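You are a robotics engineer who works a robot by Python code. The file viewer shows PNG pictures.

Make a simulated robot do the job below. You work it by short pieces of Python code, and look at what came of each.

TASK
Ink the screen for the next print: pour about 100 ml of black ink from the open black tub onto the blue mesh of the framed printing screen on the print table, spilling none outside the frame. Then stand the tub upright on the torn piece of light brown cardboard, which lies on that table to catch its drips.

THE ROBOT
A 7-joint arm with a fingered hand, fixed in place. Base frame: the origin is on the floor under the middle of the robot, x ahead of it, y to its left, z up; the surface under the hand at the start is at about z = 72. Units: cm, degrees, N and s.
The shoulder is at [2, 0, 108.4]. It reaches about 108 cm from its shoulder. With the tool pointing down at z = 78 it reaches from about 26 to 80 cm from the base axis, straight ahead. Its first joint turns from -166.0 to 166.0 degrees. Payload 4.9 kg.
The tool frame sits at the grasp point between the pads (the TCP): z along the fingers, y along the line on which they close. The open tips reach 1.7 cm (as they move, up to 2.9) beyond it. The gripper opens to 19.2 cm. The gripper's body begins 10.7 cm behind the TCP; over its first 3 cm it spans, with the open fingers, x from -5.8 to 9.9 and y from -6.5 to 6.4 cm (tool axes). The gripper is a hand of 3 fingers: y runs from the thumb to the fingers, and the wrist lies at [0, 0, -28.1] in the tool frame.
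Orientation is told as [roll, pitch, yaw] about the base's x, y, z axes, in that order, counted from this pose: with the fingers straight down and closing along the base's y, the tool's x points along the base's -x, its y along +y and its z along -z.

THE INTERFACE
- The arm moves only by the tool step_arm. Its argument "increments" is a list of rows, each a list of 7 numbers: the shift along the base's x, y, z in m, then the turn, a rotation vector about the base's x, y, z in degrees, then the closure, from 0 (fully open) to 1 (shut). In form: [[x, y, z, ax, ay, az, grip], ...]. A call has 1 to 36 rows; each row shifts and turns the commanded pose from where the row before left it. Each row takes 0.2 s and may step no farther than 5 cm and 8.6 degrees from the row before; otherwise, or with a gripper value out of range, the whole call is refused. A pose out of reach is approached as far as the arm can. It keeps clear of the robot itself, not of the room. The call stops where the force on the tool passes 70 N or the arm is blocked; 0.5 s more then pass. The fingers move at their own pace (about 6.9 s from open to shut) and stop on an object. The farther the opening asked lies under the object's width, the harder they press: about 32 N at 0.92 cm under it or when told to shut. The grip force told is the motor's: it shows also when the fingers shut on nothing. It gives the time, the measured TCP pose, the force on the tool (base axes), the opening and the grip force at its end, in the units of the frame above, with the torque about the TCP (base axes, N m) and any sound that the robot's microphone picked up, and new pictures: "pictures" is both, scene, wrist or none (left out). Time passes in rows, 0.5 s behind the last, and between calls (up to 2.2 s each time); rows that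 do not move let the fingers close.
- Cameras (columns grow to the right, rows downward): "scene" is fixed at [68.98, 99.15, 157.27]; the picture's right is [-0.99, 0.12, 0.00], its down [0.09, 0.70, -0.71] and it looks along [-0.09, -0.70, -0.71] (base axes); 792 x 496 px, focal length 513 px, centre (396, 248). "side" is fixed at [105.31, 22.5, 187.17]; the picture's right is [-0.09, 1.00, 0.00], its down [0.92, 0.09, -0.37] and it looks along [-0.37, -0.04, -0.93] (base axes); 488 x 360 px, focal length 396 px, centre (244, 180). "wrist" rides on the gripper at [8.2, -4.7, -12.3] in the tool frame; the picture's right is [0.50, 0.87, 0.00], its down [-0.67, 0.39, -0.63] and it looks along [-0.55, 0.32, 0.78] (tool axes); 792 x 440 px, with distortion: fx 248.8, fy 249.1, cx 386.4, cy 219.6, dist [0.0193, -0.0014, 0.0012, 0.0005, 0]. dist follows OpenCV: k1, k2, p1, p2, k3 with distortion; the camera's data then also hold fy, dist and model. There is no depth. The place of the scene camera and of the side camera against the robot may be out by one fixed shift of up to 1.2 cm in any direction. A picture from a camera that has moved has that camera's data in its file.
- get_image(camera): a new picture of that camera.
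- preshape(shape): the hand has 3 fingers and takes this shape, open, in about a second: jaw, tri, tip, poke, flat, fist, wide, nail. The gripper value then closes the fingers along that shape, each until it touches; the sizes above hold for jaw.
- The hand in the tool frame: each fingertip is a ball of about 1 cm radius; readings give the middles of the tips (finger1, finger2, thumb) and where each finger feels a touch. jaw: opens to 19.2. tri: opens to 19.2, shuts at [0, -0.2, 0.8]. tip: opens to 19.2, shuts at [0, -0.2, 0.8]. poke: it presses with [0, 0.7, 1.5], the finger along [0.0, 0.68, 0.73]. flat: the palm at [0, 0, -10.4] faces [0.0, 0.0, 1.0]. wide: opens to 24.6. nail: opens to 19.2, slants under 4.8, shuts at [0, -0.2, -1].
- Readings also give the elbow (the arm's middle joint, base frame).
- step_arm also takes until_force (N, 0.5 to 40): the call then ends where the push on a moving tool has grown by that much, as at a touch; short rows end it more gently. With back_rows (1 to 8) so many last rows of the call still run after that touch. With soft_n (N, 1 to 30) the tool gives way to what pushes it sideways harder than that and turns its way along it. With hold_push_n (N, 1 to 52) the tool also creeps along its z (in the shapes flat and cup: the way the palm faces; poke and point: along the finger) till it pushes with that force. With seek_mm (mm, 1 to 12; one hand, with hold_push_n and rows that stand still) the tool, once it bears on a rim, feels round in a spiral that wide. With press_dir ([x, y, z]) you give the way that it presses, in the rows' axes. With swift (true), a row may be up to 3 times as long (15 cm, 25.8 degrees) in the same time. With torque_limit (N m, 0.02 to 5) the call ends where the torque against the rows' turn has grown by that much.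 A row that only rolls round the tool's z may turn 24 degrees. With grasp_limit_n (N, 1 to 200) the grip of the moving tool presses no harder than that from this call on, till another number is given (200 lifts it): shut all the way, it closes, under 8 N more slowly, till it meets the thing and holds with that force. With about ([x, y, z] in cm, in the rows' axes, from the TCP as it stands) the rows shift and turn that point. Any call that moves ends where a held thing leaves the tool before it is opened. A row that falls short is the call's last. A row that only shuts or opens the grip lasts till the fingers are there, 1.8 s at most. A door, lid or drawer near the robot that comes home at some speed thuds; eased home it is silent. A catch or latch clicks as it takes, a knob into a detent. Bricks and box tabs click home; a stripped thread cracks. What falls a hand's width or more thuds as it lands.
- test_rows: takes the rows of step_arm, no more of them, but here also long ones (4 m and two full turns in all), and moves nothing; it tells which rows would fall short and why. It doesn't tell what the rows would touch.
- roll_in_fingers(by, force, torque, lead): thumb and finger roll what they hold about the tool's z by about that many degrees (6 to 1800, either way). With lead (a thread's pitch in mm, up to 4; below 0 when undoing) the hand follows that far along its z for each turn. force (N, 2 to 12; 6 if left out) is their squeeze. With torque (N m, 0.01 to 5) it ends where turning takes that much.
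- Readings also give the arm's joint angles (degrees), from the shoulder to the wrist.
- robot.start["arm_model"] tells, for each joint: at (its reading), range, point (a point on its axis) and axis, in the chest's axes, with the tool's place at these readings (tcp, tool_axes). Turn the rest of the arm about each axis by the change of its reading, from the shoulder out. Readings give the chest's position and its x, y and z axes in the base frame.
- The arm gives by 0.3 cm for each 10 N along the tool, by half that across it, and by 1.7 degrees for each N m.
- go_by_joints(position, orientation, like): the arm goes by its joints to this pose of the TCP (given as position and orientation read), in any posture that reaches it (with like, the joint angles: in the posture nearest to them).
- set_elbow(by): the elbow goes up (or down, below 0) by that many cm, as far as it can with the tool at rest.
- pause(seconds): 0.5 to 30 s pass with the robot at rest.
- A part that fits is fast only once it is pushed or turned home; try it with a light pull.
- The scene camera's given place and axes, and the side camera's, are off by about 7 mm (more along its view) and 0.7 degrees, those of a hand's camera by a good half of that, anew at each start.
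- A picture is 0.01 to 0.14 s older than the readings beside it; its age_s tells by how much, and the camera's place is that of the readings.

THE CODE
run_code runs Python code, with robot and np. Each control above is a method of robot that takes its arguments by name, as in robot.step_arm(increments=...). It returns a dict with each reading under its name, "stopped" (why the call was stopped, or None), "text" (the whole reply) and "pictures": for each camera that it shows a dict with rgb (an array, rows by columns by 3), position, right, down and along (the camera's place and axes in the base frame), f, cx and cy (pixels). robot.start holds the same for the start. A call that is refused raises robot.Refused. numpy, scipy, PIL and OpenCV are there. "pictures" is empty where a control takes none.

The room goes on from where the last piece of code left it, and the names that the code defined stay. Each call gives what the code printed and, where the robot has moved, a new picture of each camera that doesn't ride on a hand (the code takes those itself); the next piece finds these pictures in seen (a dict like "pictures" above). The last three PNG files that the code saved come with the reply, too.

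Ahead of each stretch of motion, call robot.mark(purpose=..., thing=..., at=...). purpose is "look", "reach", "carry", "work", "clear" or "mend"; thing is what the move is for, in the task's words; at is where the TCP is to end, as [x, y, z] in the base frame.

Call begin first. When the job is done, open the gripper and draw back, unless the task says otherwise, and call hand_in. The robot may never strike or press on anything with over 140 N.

Request:
begin()

```text
The code runs in /workdir/runs/start0.
time: 0.0
position: [46.42, -4.09, 105.71]
orientation: [0.0, 0.1, 0.1]
force: [-0.1, 0.2, -0.1]
ft_torque: [0.02, 0.03, 0.0]
grip_width: 19.2
grip_force: 0.1
shape: jaw
fingertips: [[9.08, 5.29, 0.77], [-9.13, 5.32, 0.86], [-0.04, -10.64, 0.87]]
joint angles: [-3.5, -7.7, 12.2, 104.8, 0.0, 70.7, -86.5]
elbow: [4.79, 0.23, 144.02]
chest position: [-0.03, 0.05, 108.43]
chest axes: [[1.0, 0.0, 0.0], [0.0, 1.0, 0.0], [0.0, 0.0, 1.0]]
at 0 s; pictures: scene, side
```

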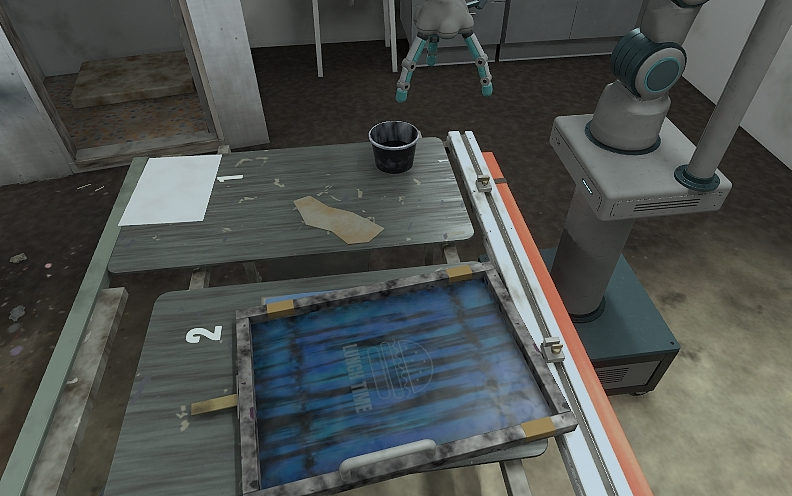

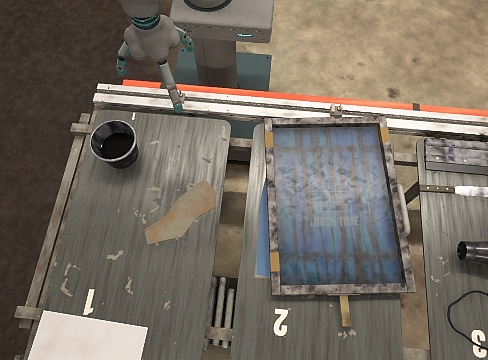

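```python
from PIL import Image
import cv2
print({k:v for k,v in robot.start.items() if k!='pictures'})
P={}
for c in ['scene','side','wrist']:
    r=robot.get_image(camera=c)
    P[c]=r['pictures'][c]
    print(c,{k:v for k,v in P[c].items() if k!='rgb'})
def crop(p,box,s,name):
    im=Image.fromarray(p['rgb'] if isinstance(p,dict) else p).crop(box)
    im=im.resize((im.width*s,im.height*s),Image.BICUBIC); im.save(name)
crop(P['scene'],(350,100,450,190),10,'a.png')
crop(P['side'],(75,105,165,185),10,'b.png')
crop(P['wrist'],(0,0,792,440),2,'c.png')
```

```text
{'stopped': None, 'text': 'time: 0.0\nposition: [46.42, -4.09, 105.71]\norientation: [0.0, 0.1, 0.1]\nforce: [-0.1, 0.2, -0.1]\nft_torque: [0.02, 0.03, 0.0]\ngrip_width: 19.2\ngrip_force: 0.1\nshape: jaw\nfingertips: [[9.08, 5.29, 0.77], [-9.13, 5.32, 0.86], [-0.04, -10.64, 0.87]]\njoint angles: [-3.5, -7.7, 12.2, 104.8, 0.0, 70.7, -86.5]\nelbow: [4.79, 0.23, 144.02]\nchest position: [-0.03, 0.05, 108.43]\nchest axes: [[1.0, 0.0, 0.0], [0.0, 1.0, 0.0], [0.0, 0.0, 1.0]]', 'time': 0.0, 'position': [46.42, -4.09, 105.71], 'orientation': [0.0, 0.1, 0.1], 'force': [-0.1, 0.2, -0.1], 'ft_torque': [0.02, 0.03, 0.0], 'grip_width': 19.2, 'grip_force': 0.1, 'shape': 'jaw', 'fingertips': [[9.08, 5.29, 0.77], [-9.13, 5.32, 0.86], [-0.04, -10.64, 0.87]], 'joint angles': [-3.5, -7.7, 12.2, 104.8, 0.0, 70.7, -86.5], 'elbow': [4.79, 0.23, 144.02], 'chest position': [-0.03, 0.05, 108.43], 'chest axes': [[1.0, 0.0, 0.0], [0.0, 1.0, 0.0], [0.0, 0.0, 1.0]], 'arm_model': {'at': [-3.52, -7.69, 12.23, 104.79, -0.01, 70.67, -86.48], 'range': [[-164.0, 164.0], [-84.0, 118.0], [-26.0, 95.0], [2.0, 147.0], [-164.0, 164.0], [-115.0, 115.0], [-172.0, 172.0]], 'point': [[2.0, 0.0, -17.32], [2.0, 0.0, 0.02], [-0.42, -0.15, 17.95], [4.95, 0.18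, 35.66], [18.96, 1.04, 34.94], [46.35, -4.11, 25.46], [46.35, -4.11, 18.46]], 'axis': [[0.0, 0.0, -1.0], [-0.0614, 0.9981, 0.0], [-0.0614, 0.9981, 0.0], [-0.0614, 0.9981, 0.0], [0.9418, 0.0579, -0.331], [-0.0614, 0.9981, -0.0001], [0.0, -0.0001, -1.0]], 'slides': [False, False, False, False, False, False, False], 'tcp': [46.35, -4.11, -2.66], 'tool_axes': [[-1.0, 0.0, 0.0], [0.0, 1.0, -0.0001], [0.0, -0.0001, -1.0]]}}
scene {'position': array([ 68.98,  99.15, 157.27]), 'right': array([-0.9924,  0.1232,  0.    ]), 'down': array([ 0.0869,  0.7004, -0.7085]), 'along': array([-0.0873, -0.7031, -0.7058]), 'f': 512.8, 'cx': 396.0, 'cy': 248.0, 'age_s': 0.104}
side {'position': array([105.31,  22.5 , 187.17]), 'right': array([-0.0942,  0.9956,  0.    ]), 'down': array([ 0.9233,  0.0873, -0.374 ]), 'along': array([-0.3723, -0.0352, -0.9274]), 'f': 396.1, 'cx': 244.0, 'cy': 180.0, 'age_s': 0.128}
wrist {'position': array([ 38.12,  -8.79, 117.91]), 'right': array([-4.994e-01,  8.663e-01, -3.000e-04]), 'down': array([0.6721, 0.3877, 0.6308]), 'along': array([ 0.5467,  0.315 , -0.7759]), 'f': 248.8, 'cx': 386.4, 'cy': 219.6, 'fy': 249.1, 'dist': array([ 0.0193, -0.0014,  0.0012,  0.0005,  0.    ]), 'model': 'radial', 'age_s': 0.114}
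at 0 s; pictures: a.png, b.png, c.png
```

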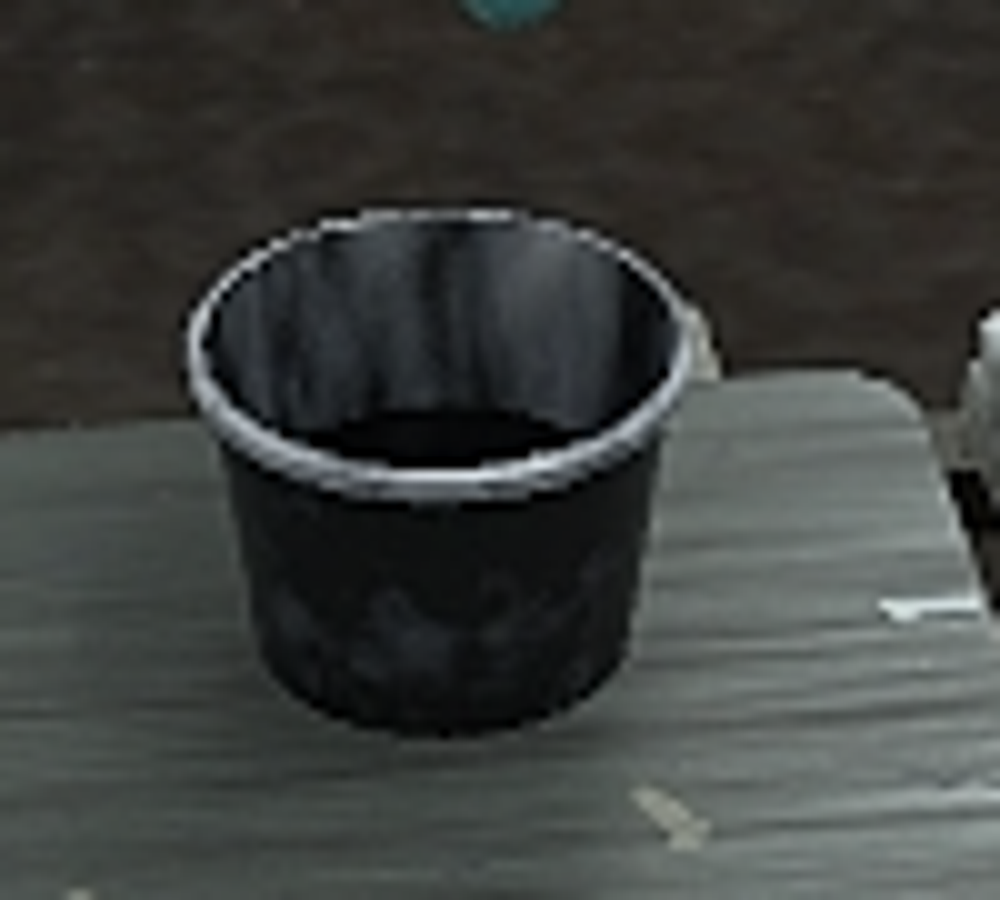

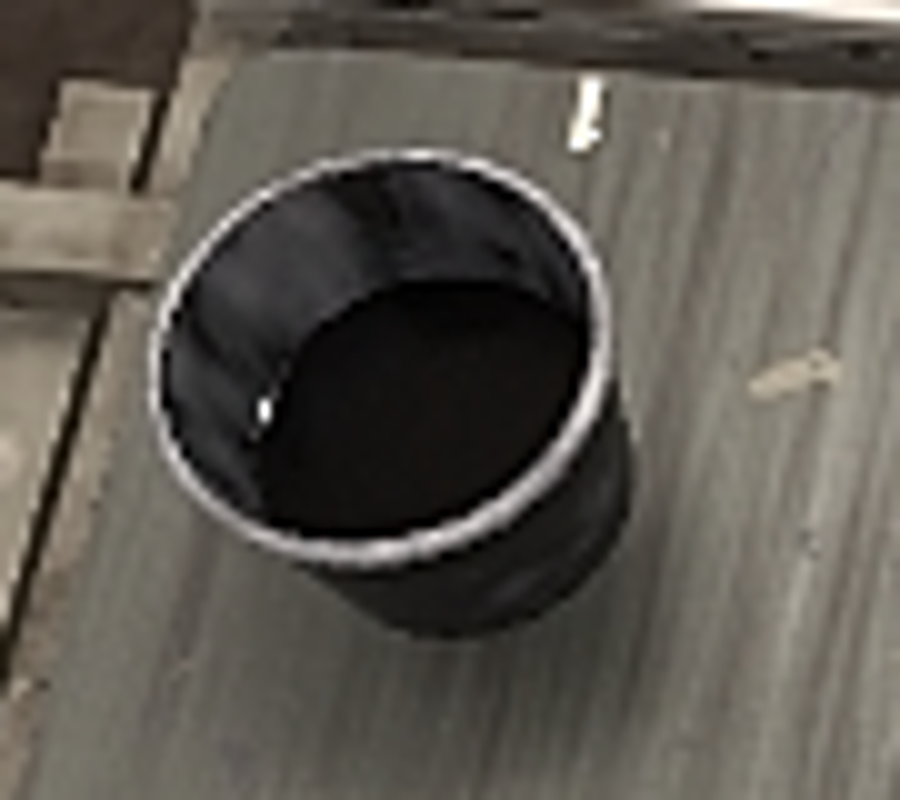

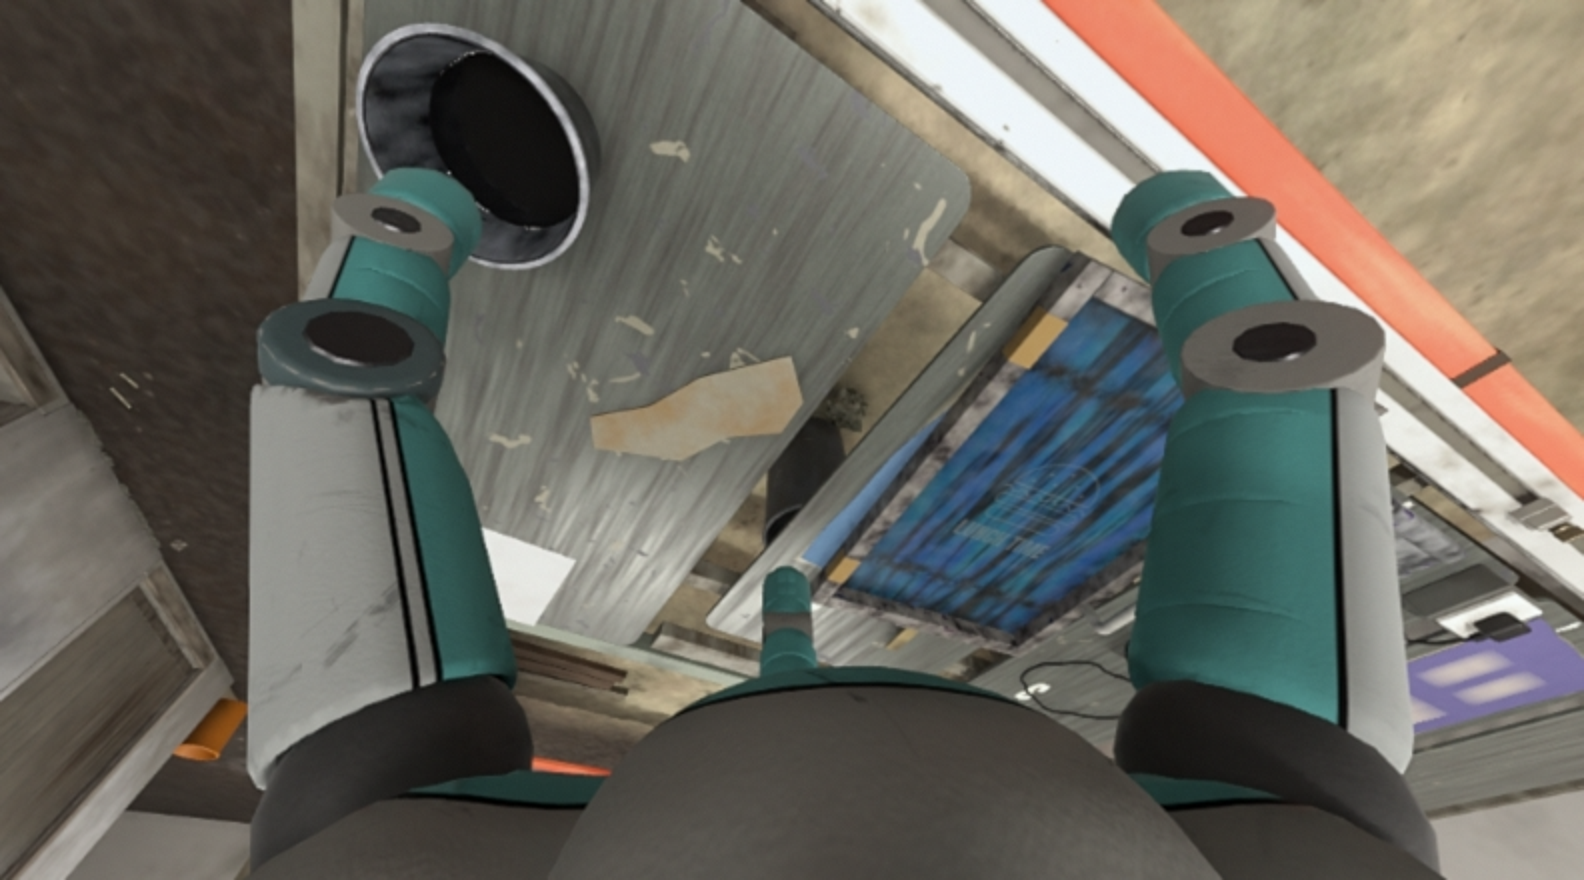

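```python
def avg(c,n=6):
    ps=[robot.get_image(camera=c)['pictures'][c] for _ in range(n)]
    p=dict(ps[0]); p['rgb']=np.mean([q['rgb'] for q in ps],0).round().astype(np.uint8); return p
for c in P: P[c]=avg(c)
P0=dict(P)
def ray(p,u,v):
    if 'dist' in p:
        K=np.array([[p['f'],0,p['cx']],[0,p['fy'],p['cy']],[0,0,1]])
        x,y=cv2.undistortPoints(np.array([[[u,v]]],float),K,np.array(p['dist']))[0,0]
    else:
        x=(u-p['cx'])/p['f']; y=(v-p['cy'])/p['f']
    d=x*p['right']+y*p['down']+p['along']
    return np.array(p['position']),d/np.linalg.norm(d)
def onz(p,u,v,z):
    o,d=ray(p,u,v); return o+d*(z-o[2])/d[2]
def proj(p,X):
    X=np.atleast_2d(X)-p['position']
    x=X@p['right']/(X@p['along']); y=X@p['down']/(X@p['along'])
    if 'dist' in p:
        k1,k2,p1,p2,k3=p['dist']; r2=x*x+y*y; k=1+k1*r2+k2*r2**2+k3*r2**3
        x,y=x*k+2*p1*x*y+p2*(r2+2*x*x), y*k+p1*(r2+2*y*y)+2*p2*x*y
    return np.c_[p['cx']+p['f']*x,p['cy']+p.get('fy',p['f'])*y]
def tri(obs):
    A=np.zeros((3,3));b=np.zeros(3)
    for p,u,v in obs:
        o,d=ray(p,u,v);M=np.eye(3)-np.outer(d,d);A+=M;b+=M@o
    X=np.linalg.solve(A,b)
    return X.round(2),[ (proj(p,X)[0]-[u,v]).round(1) for p,u,v in obs]
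def gam(p,g=0.6):
    return ((p['rgb']/255.)**g*255).astype(np.uint8)
crop(gam(P['wrist']),(160,0,320,150),7,'a.png')
crop(P['side'],(0,60,488,360),3,'b.png')
crop(P['scene'],(100,100,620,496),3,'c.png')
```

```text
at 0 s; pictures: a.png, b.png, c.png
```

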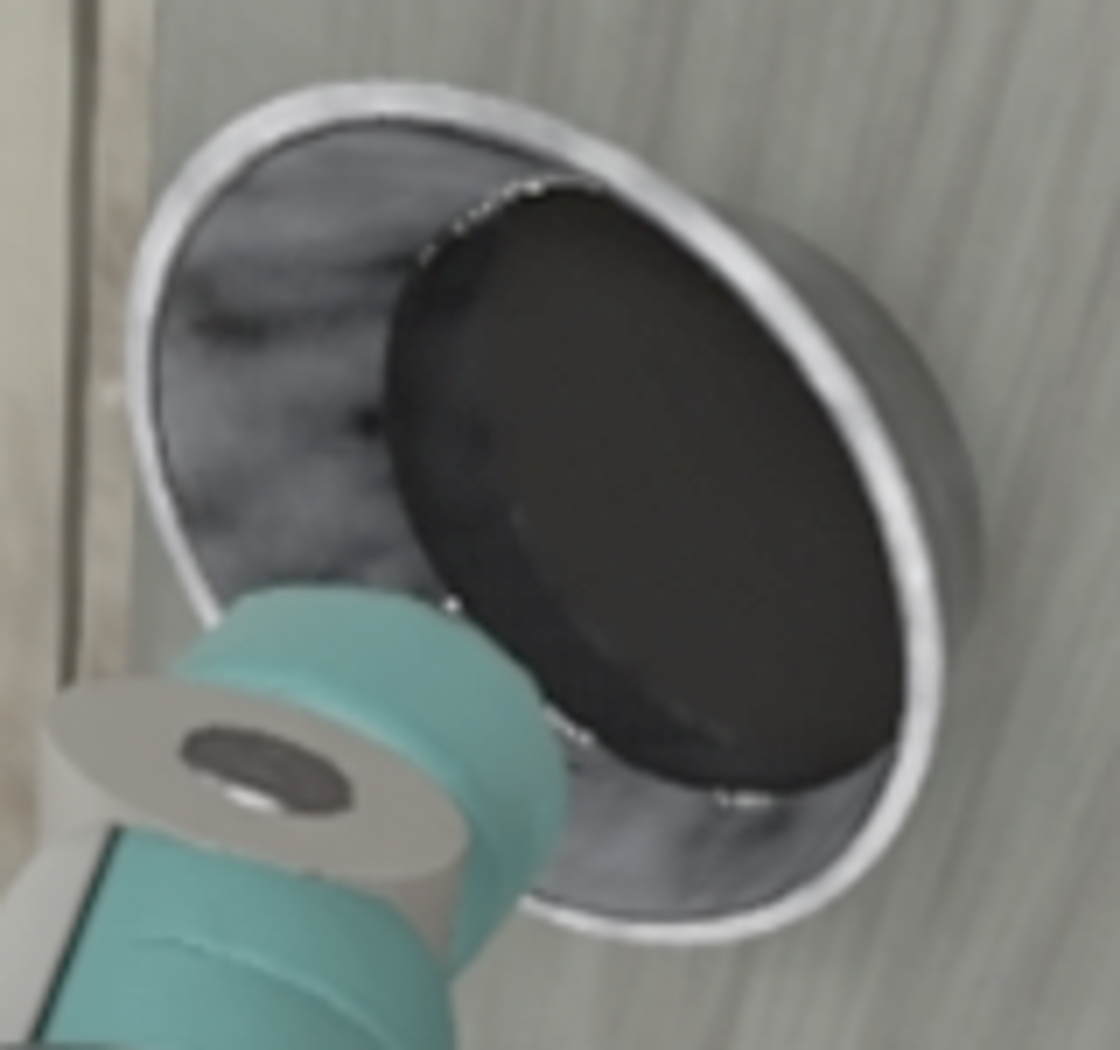

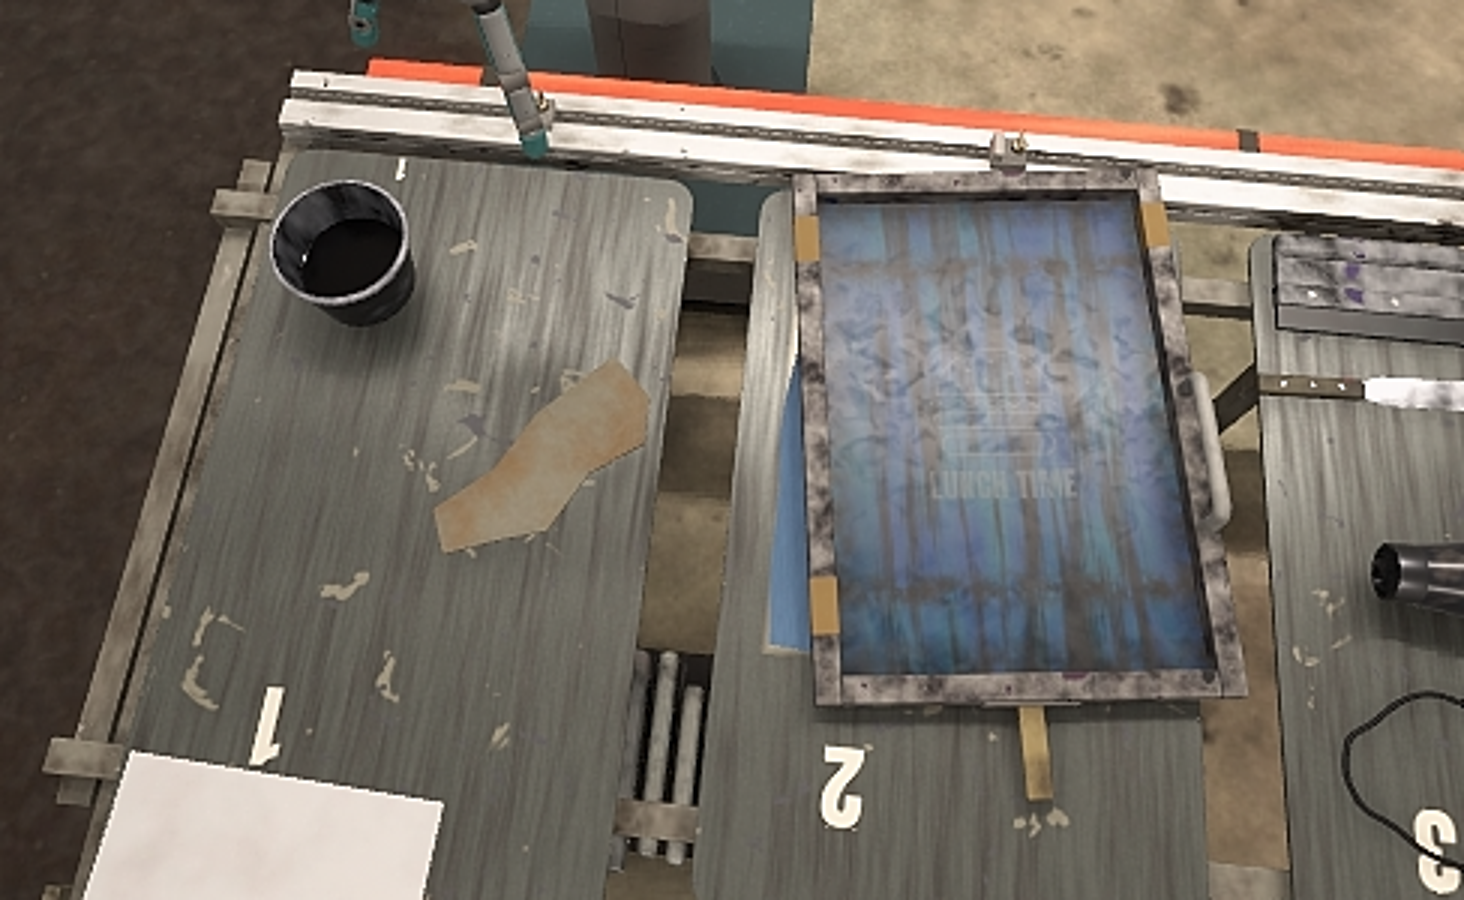

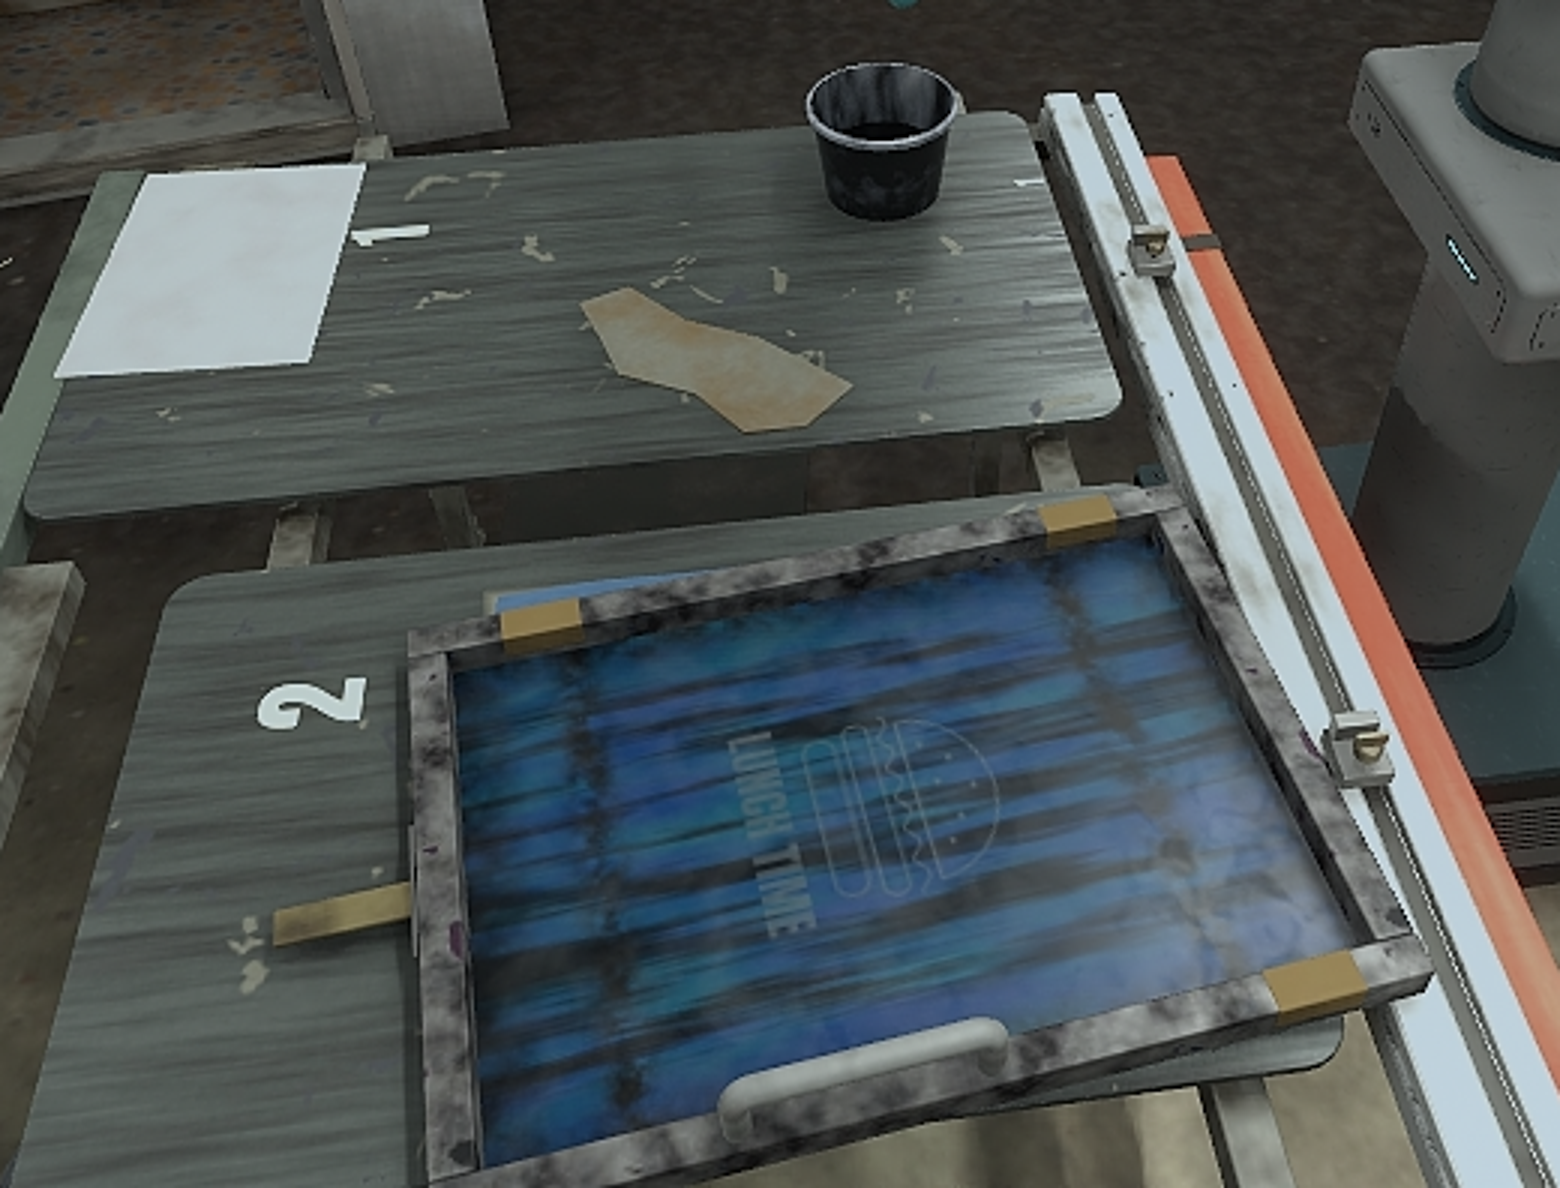

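```python
from scipy.optimize import least_squares
from scipy.spatial.transform import Rotation as Rot
sd=lambda u,v:(u/3,v/3+60); sc=lambda u,v:(u/3+100,v/3+100); wr=lambda u,v:(u/2,v/2)
pts={
'A':dict(side=sd(614,358),scene=sc(853,385),wrist=wr(791,357)),
'B':dict(side=sd(649,400),scene=sc(808,424),wrist=wr(803,401)),
'C':dict(side=sd(645,443),scene=sc(745,432),wrist=wr(782,432)),
'D':dict(side=sd(590,473),scene=sc(694,392),wrist=wr(730,438)),
'E':dict(side=sd(547,530),scene=sc(618,373),wrist=wr(680,460)),
'F':dict(side=sd(444,552),scene=sc(581,303),wrist=wr(593,448)),
'G':dict(side=sd(434,510),scene=sc(629,288),wrist=wr(591,417)),
'H':dict(side=sd(490,472),scene=sc(686,321),wrist=wr(648,405)),
'I':dict(side=sd(535,415),scene=sc(757,337),wrist=wr(697,379)),
'paper':dict(side=sd(443,802),scene=sc(310,361),wrist=wr(574,560)),
'paper2':dict(side=sd(131,751),scene=sc(365,165)),
'chip':dict(side=sd(463,246),scene=sc(951,245),wrist=wr(670,150)),
'f1':dict(side=sd(792,174),scene=sc(1176,490),wrist=wr(1075,252)),
'f2':dict(side=sd(1158,168),scene=sc(1432,972)),
'f4':dict(side=sd(815,704),scene=sc(408,632)),
'i3':dict(side=sd(1217,669),scene=sc(480,1168)),
'tab':dict(side=sd(1030,799),scene=sc(274,912)),
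}
for k,o in pts.items(): print(k,*tri([(P[c],*uv) for c,uv in o.items()]))
R0=Rot.from_euler('xyz',robot.start['orientation'],degrees=True).as_matrix()@np.diag([-1,1,-1])
tips=np.array(robot.start['position'])+np.array(robot.start['fingertips'])@R0.T
print(tips)
for c in P: print(c,proj(P[c],tips))
crop(P['scene'],(380,20,510,110),8,'a.png')
crop(P['side'],(100,20,210,120),8,'b.png')
```

```text
A [60.12  6.03 71.39] [array([0.8, 1.1]), array([ 0.9, -1.1]), array([-0.3, -0.5])]
B [64.29 10.19 71.33] [array([0.7, 0.8]), array([ 0.5, -0.9]), array([-0.2, -0.4])]
C [69.22 10.41 71.42] [array([0.8, 1.5]), array([ 1.1, -1.5]), array([ 0.1, -0.5])]
D [73.01  5.36 71.61] [array([1. , 1.7]), array([ 1.4, -1.6]), array([-0.1, -0.5])]
E [79.26  1.8  71.34] [array([0.6, 2. ]), array([ 1.2, -2. ]), array([ 0.8, -0.8])]
F [82.5  -8.01 71.36] [array([0.4, 2.3]), array([ 1.1, -2.5]), array([ 1.6, -1.2])]
G [78.32 -9.75 71.16] [array([0.7, 2.2]), array([ 1.1, -2.3]), array([ 1. , -1.1])]
H [73.63 -4.79 70.92] [array([1.2, 1.6]), array([ 0.5, -2. ]), array([ 0.3, -1.3])]
I [67.45 -1.29 71.35] [array([0.5, 2. ]), array([ 1.3, -1.8]), array([ 0.8, -0.7])]
paper [105.26  -3.81  71.02] [array([0.9, 2.5]), array([ 0.7, -3.3]), array([ 1.7, -1.8])]
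paper2 [103.85 -34.22  69.41] [array([0.7, 3.4]), array([ 3. , -1.4])]
chip [ 48.8  -12.32  70.97] [array([0.3, 2.2]), array([ 1.9, -1.6]), array([ 0.5, -0.2])]
f1 [37.46 22.46 72.89] [array([-0.8,  1.9]), array([ 0.3, -0.6]), array([ 4., -1.])]
f2 [33.22 62.51 74.42] [array([0.1, 0.3]), array([ 0.5, -0.3])]
f4 [93.38 29.23 73.04] [array([0.5, 1.5]), array([ 1.9, -0.9])]
i3 [86.42 66.3  73.31] [array([0.2, 0.3]), array([ 0.5, -0.3])]
tab [99.66 49.25 72.22] [array([0.5, 1.1]), array([ 1.7, -0.8])]
[[ 37.32945097   1.18414204 104.95584875]
 [ 55.53918606   1.2459241  104.83406646]
 [ 46.47705174 -14.72991663 104.83993151]]
scene [[487.35314651  85.9825043 ]
 [402.11839728  91.84343587]
 [431.76339067  55.99804208]]
side [[186.62708887  48.82776197]
 [175.77666912 109.52734505]
 [118.59012891  73.46624723]]
wrist [[564.77835486 124.29210946]
 [386.40089854 300.04931155]
 [204.02814841 123.10884107]]
at 0 s; pictures: a.png, b.png
```

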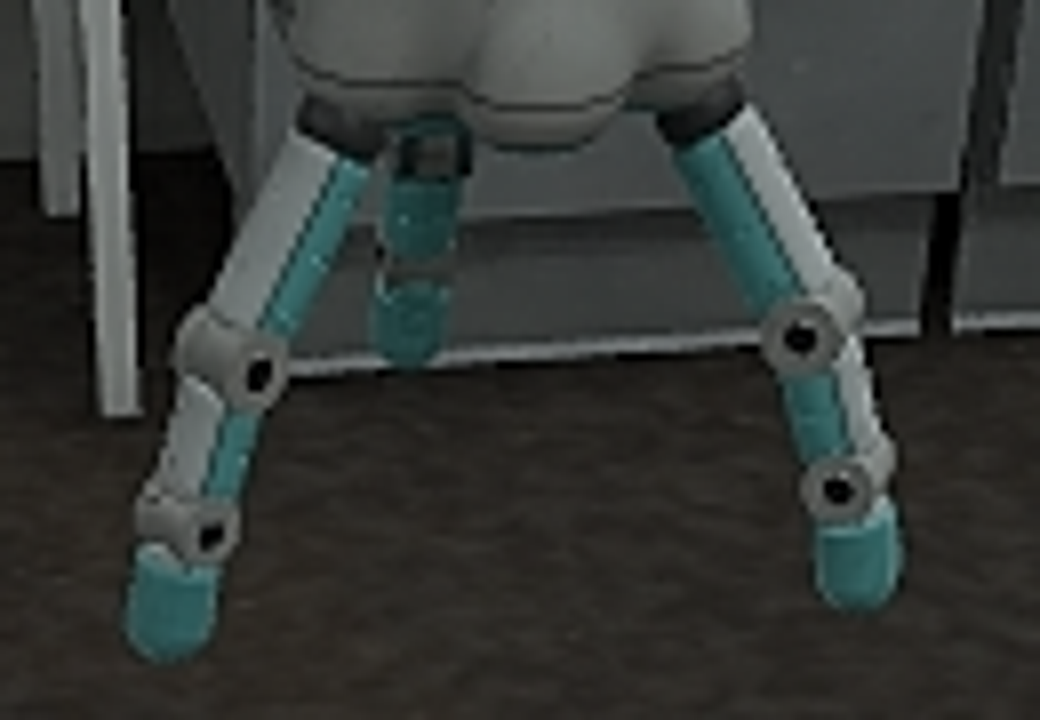

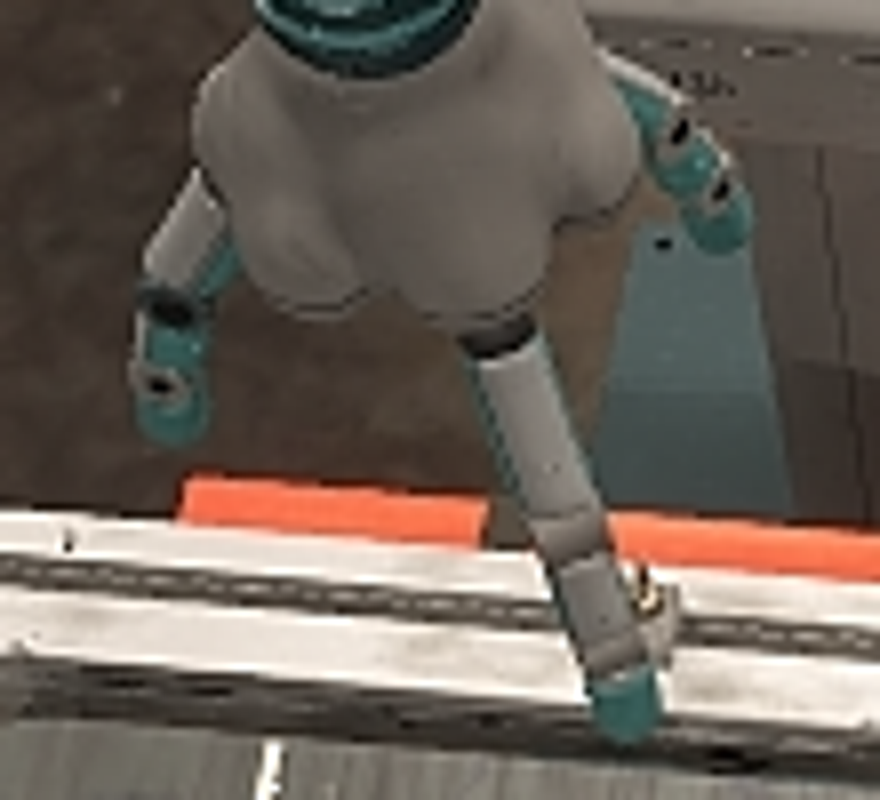

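```python
tipobs={'scene':[(487.3,91.3),(401.3,97.5),(431.3,61.5)],'side':[(189.6,47.8),(178.3,108.5),(121.5,71.3)],'wrist':[(580,114),(393.5,295),(215,113)]}
a10=lambda L:[(u/10+350,v/10+100) for u,v in L]; b10=lambda L:[(u/10+75,v/10+105) for u,v in L]; w7=lambda L:[(u/7+160,v/7) for u,v in L]
# inner edge of rim top
rim_in={'scene':a10([(207,355),(240,285),(330,236),(440,220),(560,235),(650,285),(677,345),(640,410),(560,453),(440,472),(320,452),(240,410)]),
'side':b10([(163,380),(200,265),(290,190),(400,161),(500,183),(575,255),(594,340),(560,430),(480,503),(360,540),(260,525),(190,465)]),
'wrist':w7([(152,360),(175,235),(260,148),(385,117),(500,135),(610,187),(750,300),(850,450),(903,640),(890,780),(820,875),(680,920),(560,903),(170,500),(215,600)])}
rim_out={'wrist':w7([(126,360),(150,215),(245,115),(385,80),(510,98),(640,165),(780,277),(885,440),(943,650),(925,790),(840,897),(680,946),(540,918),(145,510),(200,615)])}
ink={'wrist':w7([(560,183),(480,212),(420,272),(385,390),(405,520),(455,610),(590,742),(680,780),(780,797),(870,760)]),
'side':b10([(262,470),(275,395),(320,328),(400,287),(470,279),(540,293),(580,318)]),
'scene':a10([(315,435),(380,413),(450,406),(520,412),(570,430)])}
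base={'scene':a10([(270,665),(330,716),(440,740),(540,722),(610,675)]),'side':b10([(380,622),(450,637),(530,617),(595,565),(628,500)]),'wrist':w7([(800,245),(880,320),(950,430),(985,550)])}
def adj(p,x):
    q=dict(p);Rm=Rot.from_rotvec(np.radians(x[3:6])).as_matrix()
    q['position']=p['position']+x[:3]
    for k in['right','down','along']:q[k]=Rm@p[k]
    return q
names=list(pts); X0=np.array([tri([(P[c],*uv) for c,uv in pts[k].items()])[0] for k in names])
th=np.linspace(0,2*np.pi,720)
def circ(cx,cy,z,r): return np.c_[cx+r*np.cos(th),cy+r*np.sin(th),z+0*th]
def cres(Q,obs,cx,cy,z,r):
    out=[]
    for c,L in obs.items():
        for u,v in L:
            X=onz(Q[c],u,v,z); d=X[:2]-[cx,cy]; n=np.linalg.norm(d); d=d/n
            Y=np.r_[np.array([cx,cy])+d*r,z]; T=np.r_[-d[1],d[0],0]*.01
            a,b=proj(Q[c],[Y,Y+T]); t=(b-a)/np.linalg.norm(b-a)
            e=np.array([u,v])-a
            out.append(t[0]*e[1]-t[1]*e[0])
    return np.array(out)
cams=['scene','side','wrist']
def res(x):
    Q={c:adj(P[c],x[6*i:6*i+6]) for i,c in enumerate(cams)}
    sh=x[18:21]; zt=x[21]; cx,cy,zr,ri,ro,zi,rk,rb=x[22:30]; X=x[30:].reshape(-1,3)
    r=[(x[0:3]-sh)/.5,(x[6:9]-sh)/.5,x[12:15]/.3,x[3:6]/.5,x[9:12]/.5,x[15:18]/.3,sh/.6,[(zt-72)/.5]]
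    for k,Y in zip(names,X):
        for c,uv in pts[k].items(): r.append((proj(Q[c],Y)[0]-uv)/(.5 if k not in('f1','H','I','D') else 1.2))
        if k in 'ABCDEFGHI': r.append([(Y[2]-zt-.2)/.1])
        if k in('paper','paper2','chip'): r.append([(Y[2]-zt)/.1])
    for c in cams: r.append((proj(Q[c],tips)-tipobs[c]).ravel()/(.6 if c!='wrist' else 4))
    r+= [cres(Q,rim_in,cx,cy,zr,ri)/.5,cres(Q,rim_out,cx,cy,zr-.1,ro)/.5,cres(Q,ink,cx,cy,zi,rk)/.5,cres(Q,base,cx,cy,zt,rb)/.5]
    return np.concatenate(r)
x0=np.r_[np.zeros(21),72,53,-22,82,6,6.5,76,5.5,5,X0.ravel()]
s=least_squares(res,x0,loss='soft_l1'); x=s.x
np.set_printoptions(precision=2,suppress=True,linewidth=150)
print(x[:18].reshape(3,6),x[18:22],'\ntub',x[22:30],s.cost,len(s.fun))
print(np.sqrt(np.diag(np.linalg.inv(s.jac.T@s.jac)))[21:30])
for k,Y in zip(names,x[30:].reshape(-1,3)): print(k,Y)
CAL={c:x[6*i:6*i+6] for i,c in enumerate(cams)}
Q={c:adj(P[c],CAL[c]) for c in cams}
W=dict(zip(names,x[30:].reshape(-1,3)))
print(s.fun[-90:])
```

```text
[[ 0.18 -0.39 -0.48 -0.75 -0.17 -0.34]
 [ 0.21 -0.07 -0.1  -0.12 -0.03  0.37]
 [ 0.83 -0.35  0.16 -0.2   0.27  0.22]] [ 0.15 -0.17 -0.21 72.09] 
tub [ 54.21 -22.47  81.51   6.43   6.95  75.95   5.48   5.2 ] 41.35421587981911 234
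[0.21 0.13 0.16 0.19 0.04 0.04 0.24 0.05 0.07]
A [60.33  5.35 72.32]
B [64.41  9.45 72.3 ]
C [69.38  9.67 72.29]
D [73.17  4.67 72.31]
E [79.34  1.17 72.29]
F [82.57 -8.54 72.34]
G [ 78.4  -10.21  72.28]
H [73.68 -5.22 72.27]
I [67.66 -1.91 72.3 ]
paper [105.1   -4.27  72.07]
paper2 [103.73 -33.62  72.07]
chip [ 49.24 -12.78  72.11]
f1 [38.1  21.53 73.54]
f2 [33.72 61.52 74.82]
f4 [93.45 28.61 74.52]
i3 [86.5  65.26 74.54]
tab [99.61 48.41 73.67]
[ 0.12 -0.5  -0.29 -0.3  -0.06 -0.14 -0.23 -0.49 -0.25  0.04 -0.37 -0.12  0.03  0.06 -0.17  0.   -0.25 -0.44 -0.15 -0.63 -0.91 -0.52  0.38  0.1
  0.27  2.59  1.71  0.71  0.34 -0.33  0.   -1.13 -1.89 -0.13 -0.02 -0.69 -0.5   0.59 -0.49 -1.23  0.03 -1.06 -0.98  0.29 -0.34  1.83  0.66  0.91
  1.58  0.2   0.07 -0.33  1.23 -0.82  1.12 -0.75 -1.2  -0.06  1.3   0.34 -0.2  -1.28  0.67  0.26 -0.6  -0.99 -0.18 -0.55 -0.4   0.8   1.65 -0.01
  0.06  0.19  0.62  0.39  0.37  0.53  0.78  0.35  0.07  0.84  0.78  0.26 -0.22 -0.22 -0.55 -1.7  -1.02  1.93]
at 0 s; pictures: none, as the robot has not moved
```

```python
r=robot.pause(seconds=4); print(r['text'])
F0=r
p0=np.array(r['position'])
# finger 1 joints
n=np.array([0.5,0.866,0]); e=np.array([-0.866,0.5,0])
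for u,v in [(700,110),(820,318),(853,473),(858,570)]:
    o,d=ray(Q['scene'],u/8+380,v/8+20); X=o+d*((p0-o)@n)/(d@n); print('radial',(X-p0)@e,'toolz',p0[2]-X[2])
# volume against tilt
def vol(tilt,rb=5.0,rt=6.25,H=9.1,head=0):
    z=(np.arange(400)+.5)/400*H; r=rb+(rt-rb)*z/H; t=np.radians(tilt)
    s=rt-((H-z)*np.cos(t)+head)/np.sin(t); a=np.clip(s/r,-1,1)
    return np.sum(r*r*(np.arccos(a)-a*np.sqrt(1-a*a)))*H/400
print([(t,round(vol(t))) for t in range(40,76,3)])
def Rz(a): return Rot.from_euler('z',a,degrees=True)
def Ry(a): return Rot.from_euler('y',a,degrees=True)
def rows_from(poses,grips):
    out=[]
    for (pa,Ra),(pb,Rb),g in zip(poses[:-1],poses[1:],grips):
        out.append([*((np.array(pb)-pa)/100),*np.degrees((Rb*Ra.inv()).as_rotvec()),g])
    return [[float(v) for v in r] for r in out]
plan=[(p0,Rz(0)),([54.2,-22.5,90],Rz(35)),([54.2,-22.5,81.4],Rz(35)),([54.2,-22.5,92],Rz(35)),([56,43,90],Rz(90)),([54,43,86],Ry(-40)*Rz(90)),([53,43,84],Ry(-70)*Rz(90)),([56,43,90],Rz(90)),([70.5,1.3,90],Rz(45)),([70.5,1.3,81.5],Rz(45))]
plan=[(np.array(a,float),b) for a,b in plan]
print(robot.test_rows(increments=rows_from(plan,[0]*20))['text'])
print(robot.test_rows(increments=rows_from(plan[:7],[0]*20)))
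```

```text
time: 4.0
position: [46.42, -4.09, 105.71]
orientation: [0.0, 0.1, 0.1]
force: [0.3, 0.4, -0.4]
mean force: [0.03, 0.11, 0.0]
ft_torque: [0.0, 0.02, -0.01]
grip_width: 19.2
grip_force: 0.0
shape: jaw
fingertips: [[9.08, 5.29, 0.77], [-9.13, 5.32, 0.86], [-0.04, -10.64, 0.87]]
joint angles: [-3.5, -7.7, 12.2, 104.8, 0.0, 70.7, -86.5]
elbow: [4.79, 0.23, 144.02]
chest position: [-0.03, 0.05, 108.43]
chest axes: [[1.0, 0.0, 0.0], [0.0, 1.0, 0.0], [0.0, 0.0, 1.0]]
radial 5.167828437830995 toolz -10.468618959472948
radial 8.794045619038844 toolz -5.754253055739099
radial 10.135074933510971 toolz -1.8341709522673426
radial 10.590890156258888 toolz 0.7904353800688426
[(40, 362), (43, 315), (46, 272), (49, 232), (52, 196), (55, 164), (58, 134), (61, 108), (64, 84), (67, 63), (70, 45), (73, 29)]
every row is in reach
fingertips at the last pose, as now bent (base frame): [[60.3, -1.4, 80.7], [73.1, 11.5, 80.7], [77.9, -6.2, 80.7]]
{'stopped': None, 'text': 'every row is in reach\nfingertips at the last pose, as now bent (base frame): [[51.9, 33.9, 78.7], [51.9, 52.1, 78.7], [57.3, 43.0, 93.7]]', 'every row is in reach': '', 'fingertips at the last pose, as now bent (base frame)': [[51.9, 33.9, 78.7], [51.9, 52.1, 78.7], [57.3, 43.0, 93.7]], 'pictures': {}}
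at 4 s; pictures: scene, side
```

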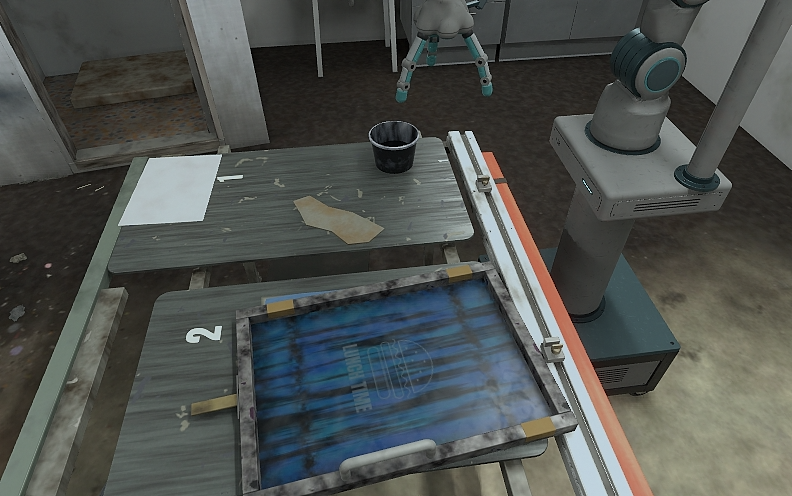

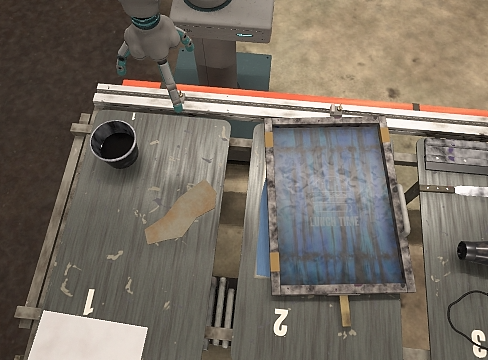

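```python
cmd=[p0.copy(),Rot.from_euler('xyz',r['orientation'],degrees=True)]
def ease(n):
    t=np.arange(n+1)/n; return t*t*(3-2*t)
def bez(C,s):
    C=[np.array(c,float) for c in C]
    while len(C)>1: C=[a*(1-s)+b*s for a,b in zip(C[:-1],C[1:])]
    return C[0]
def path(ctrl,R1,n):
    pa,Ra=cmd; rv=(R1*Ra.inv()).as_rotvec()
    return [(bez([pa]+list(ctrl),s),Rot.from_rotvec(rv*s)*Ra) for s in ease(n)]
def run(poses,g,**kw):
    global last
    gs=g if np.ndim(g) else [g]*(len(poses)-1)
    last=robot.step_arm(increments=rows_from(poses,gs),**kw)
    cmd[0],cmd[1]=np.array(poses[-1][0],float),poses[-1][1]
    print(last['stopped'],last['text']); return last
robot.mark(purpose='reach',thing='open black tub',at=[54.2,-22.5,81.4])
r=run(path([[54.2,-22.5,98],[54.2,-22.5,87]],Rz(35),14),0)
W1=avg('wrist'); S1=avg('scene'); D1=avg('side')
crop(gam(W1),(0,0,792,440),2,'a.png')
print({k:v for k,v in W1.items() if k!='rgb'})
```

```text
None time: 7.2
position: [54.23, -22.45, 87.03]
orientation: [0.0, 0.0, 35.1]
force: [-0.2, -0.3, -0.7]
ft_torque: [-0.01, 0.02, 0.01]
grip_width: 19.2
grip_force: 0.1
shape: jaw
fingertips: [[9.08, 5.29, 0.77], [-9.13, 5.32, 0.86], [-0.04, -10.64, 0.87]]
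joint angles: [16.5, 19.2, 19.2, 88.4, 0.0, 53.2, -141.6]
elbow: [21.27, -5.61, 137.14]
joints allow a turn about the tool's z of: [310.0, -30.0]
chest position: [-0.02, 0.05, 108.43]
chest axes: [[1.0, 0.0, -0.0001], [0.0, 1.0, 0.0], [0.0001, 0.0, 1.0]]
{'position': array([ 50.18, -31.04,  99.22]), 'right': array([-0.91,  0.42, -0.  ]), 'down': array([0.33, 0.7 , 0.63]), 'along': array([ 0.27,  0.57, -0.78]), 'f': 248.8, 'cx': 386.4, 'cy': 219.6, 'fy': 249.1, 'dist': array([ 0.02, -0.  ,  0.  ,  0.  ,  0.  ]), 'model': 'radial', 'age_s': 0.126}
at 7 s; pictures: scene, side, a.png
```

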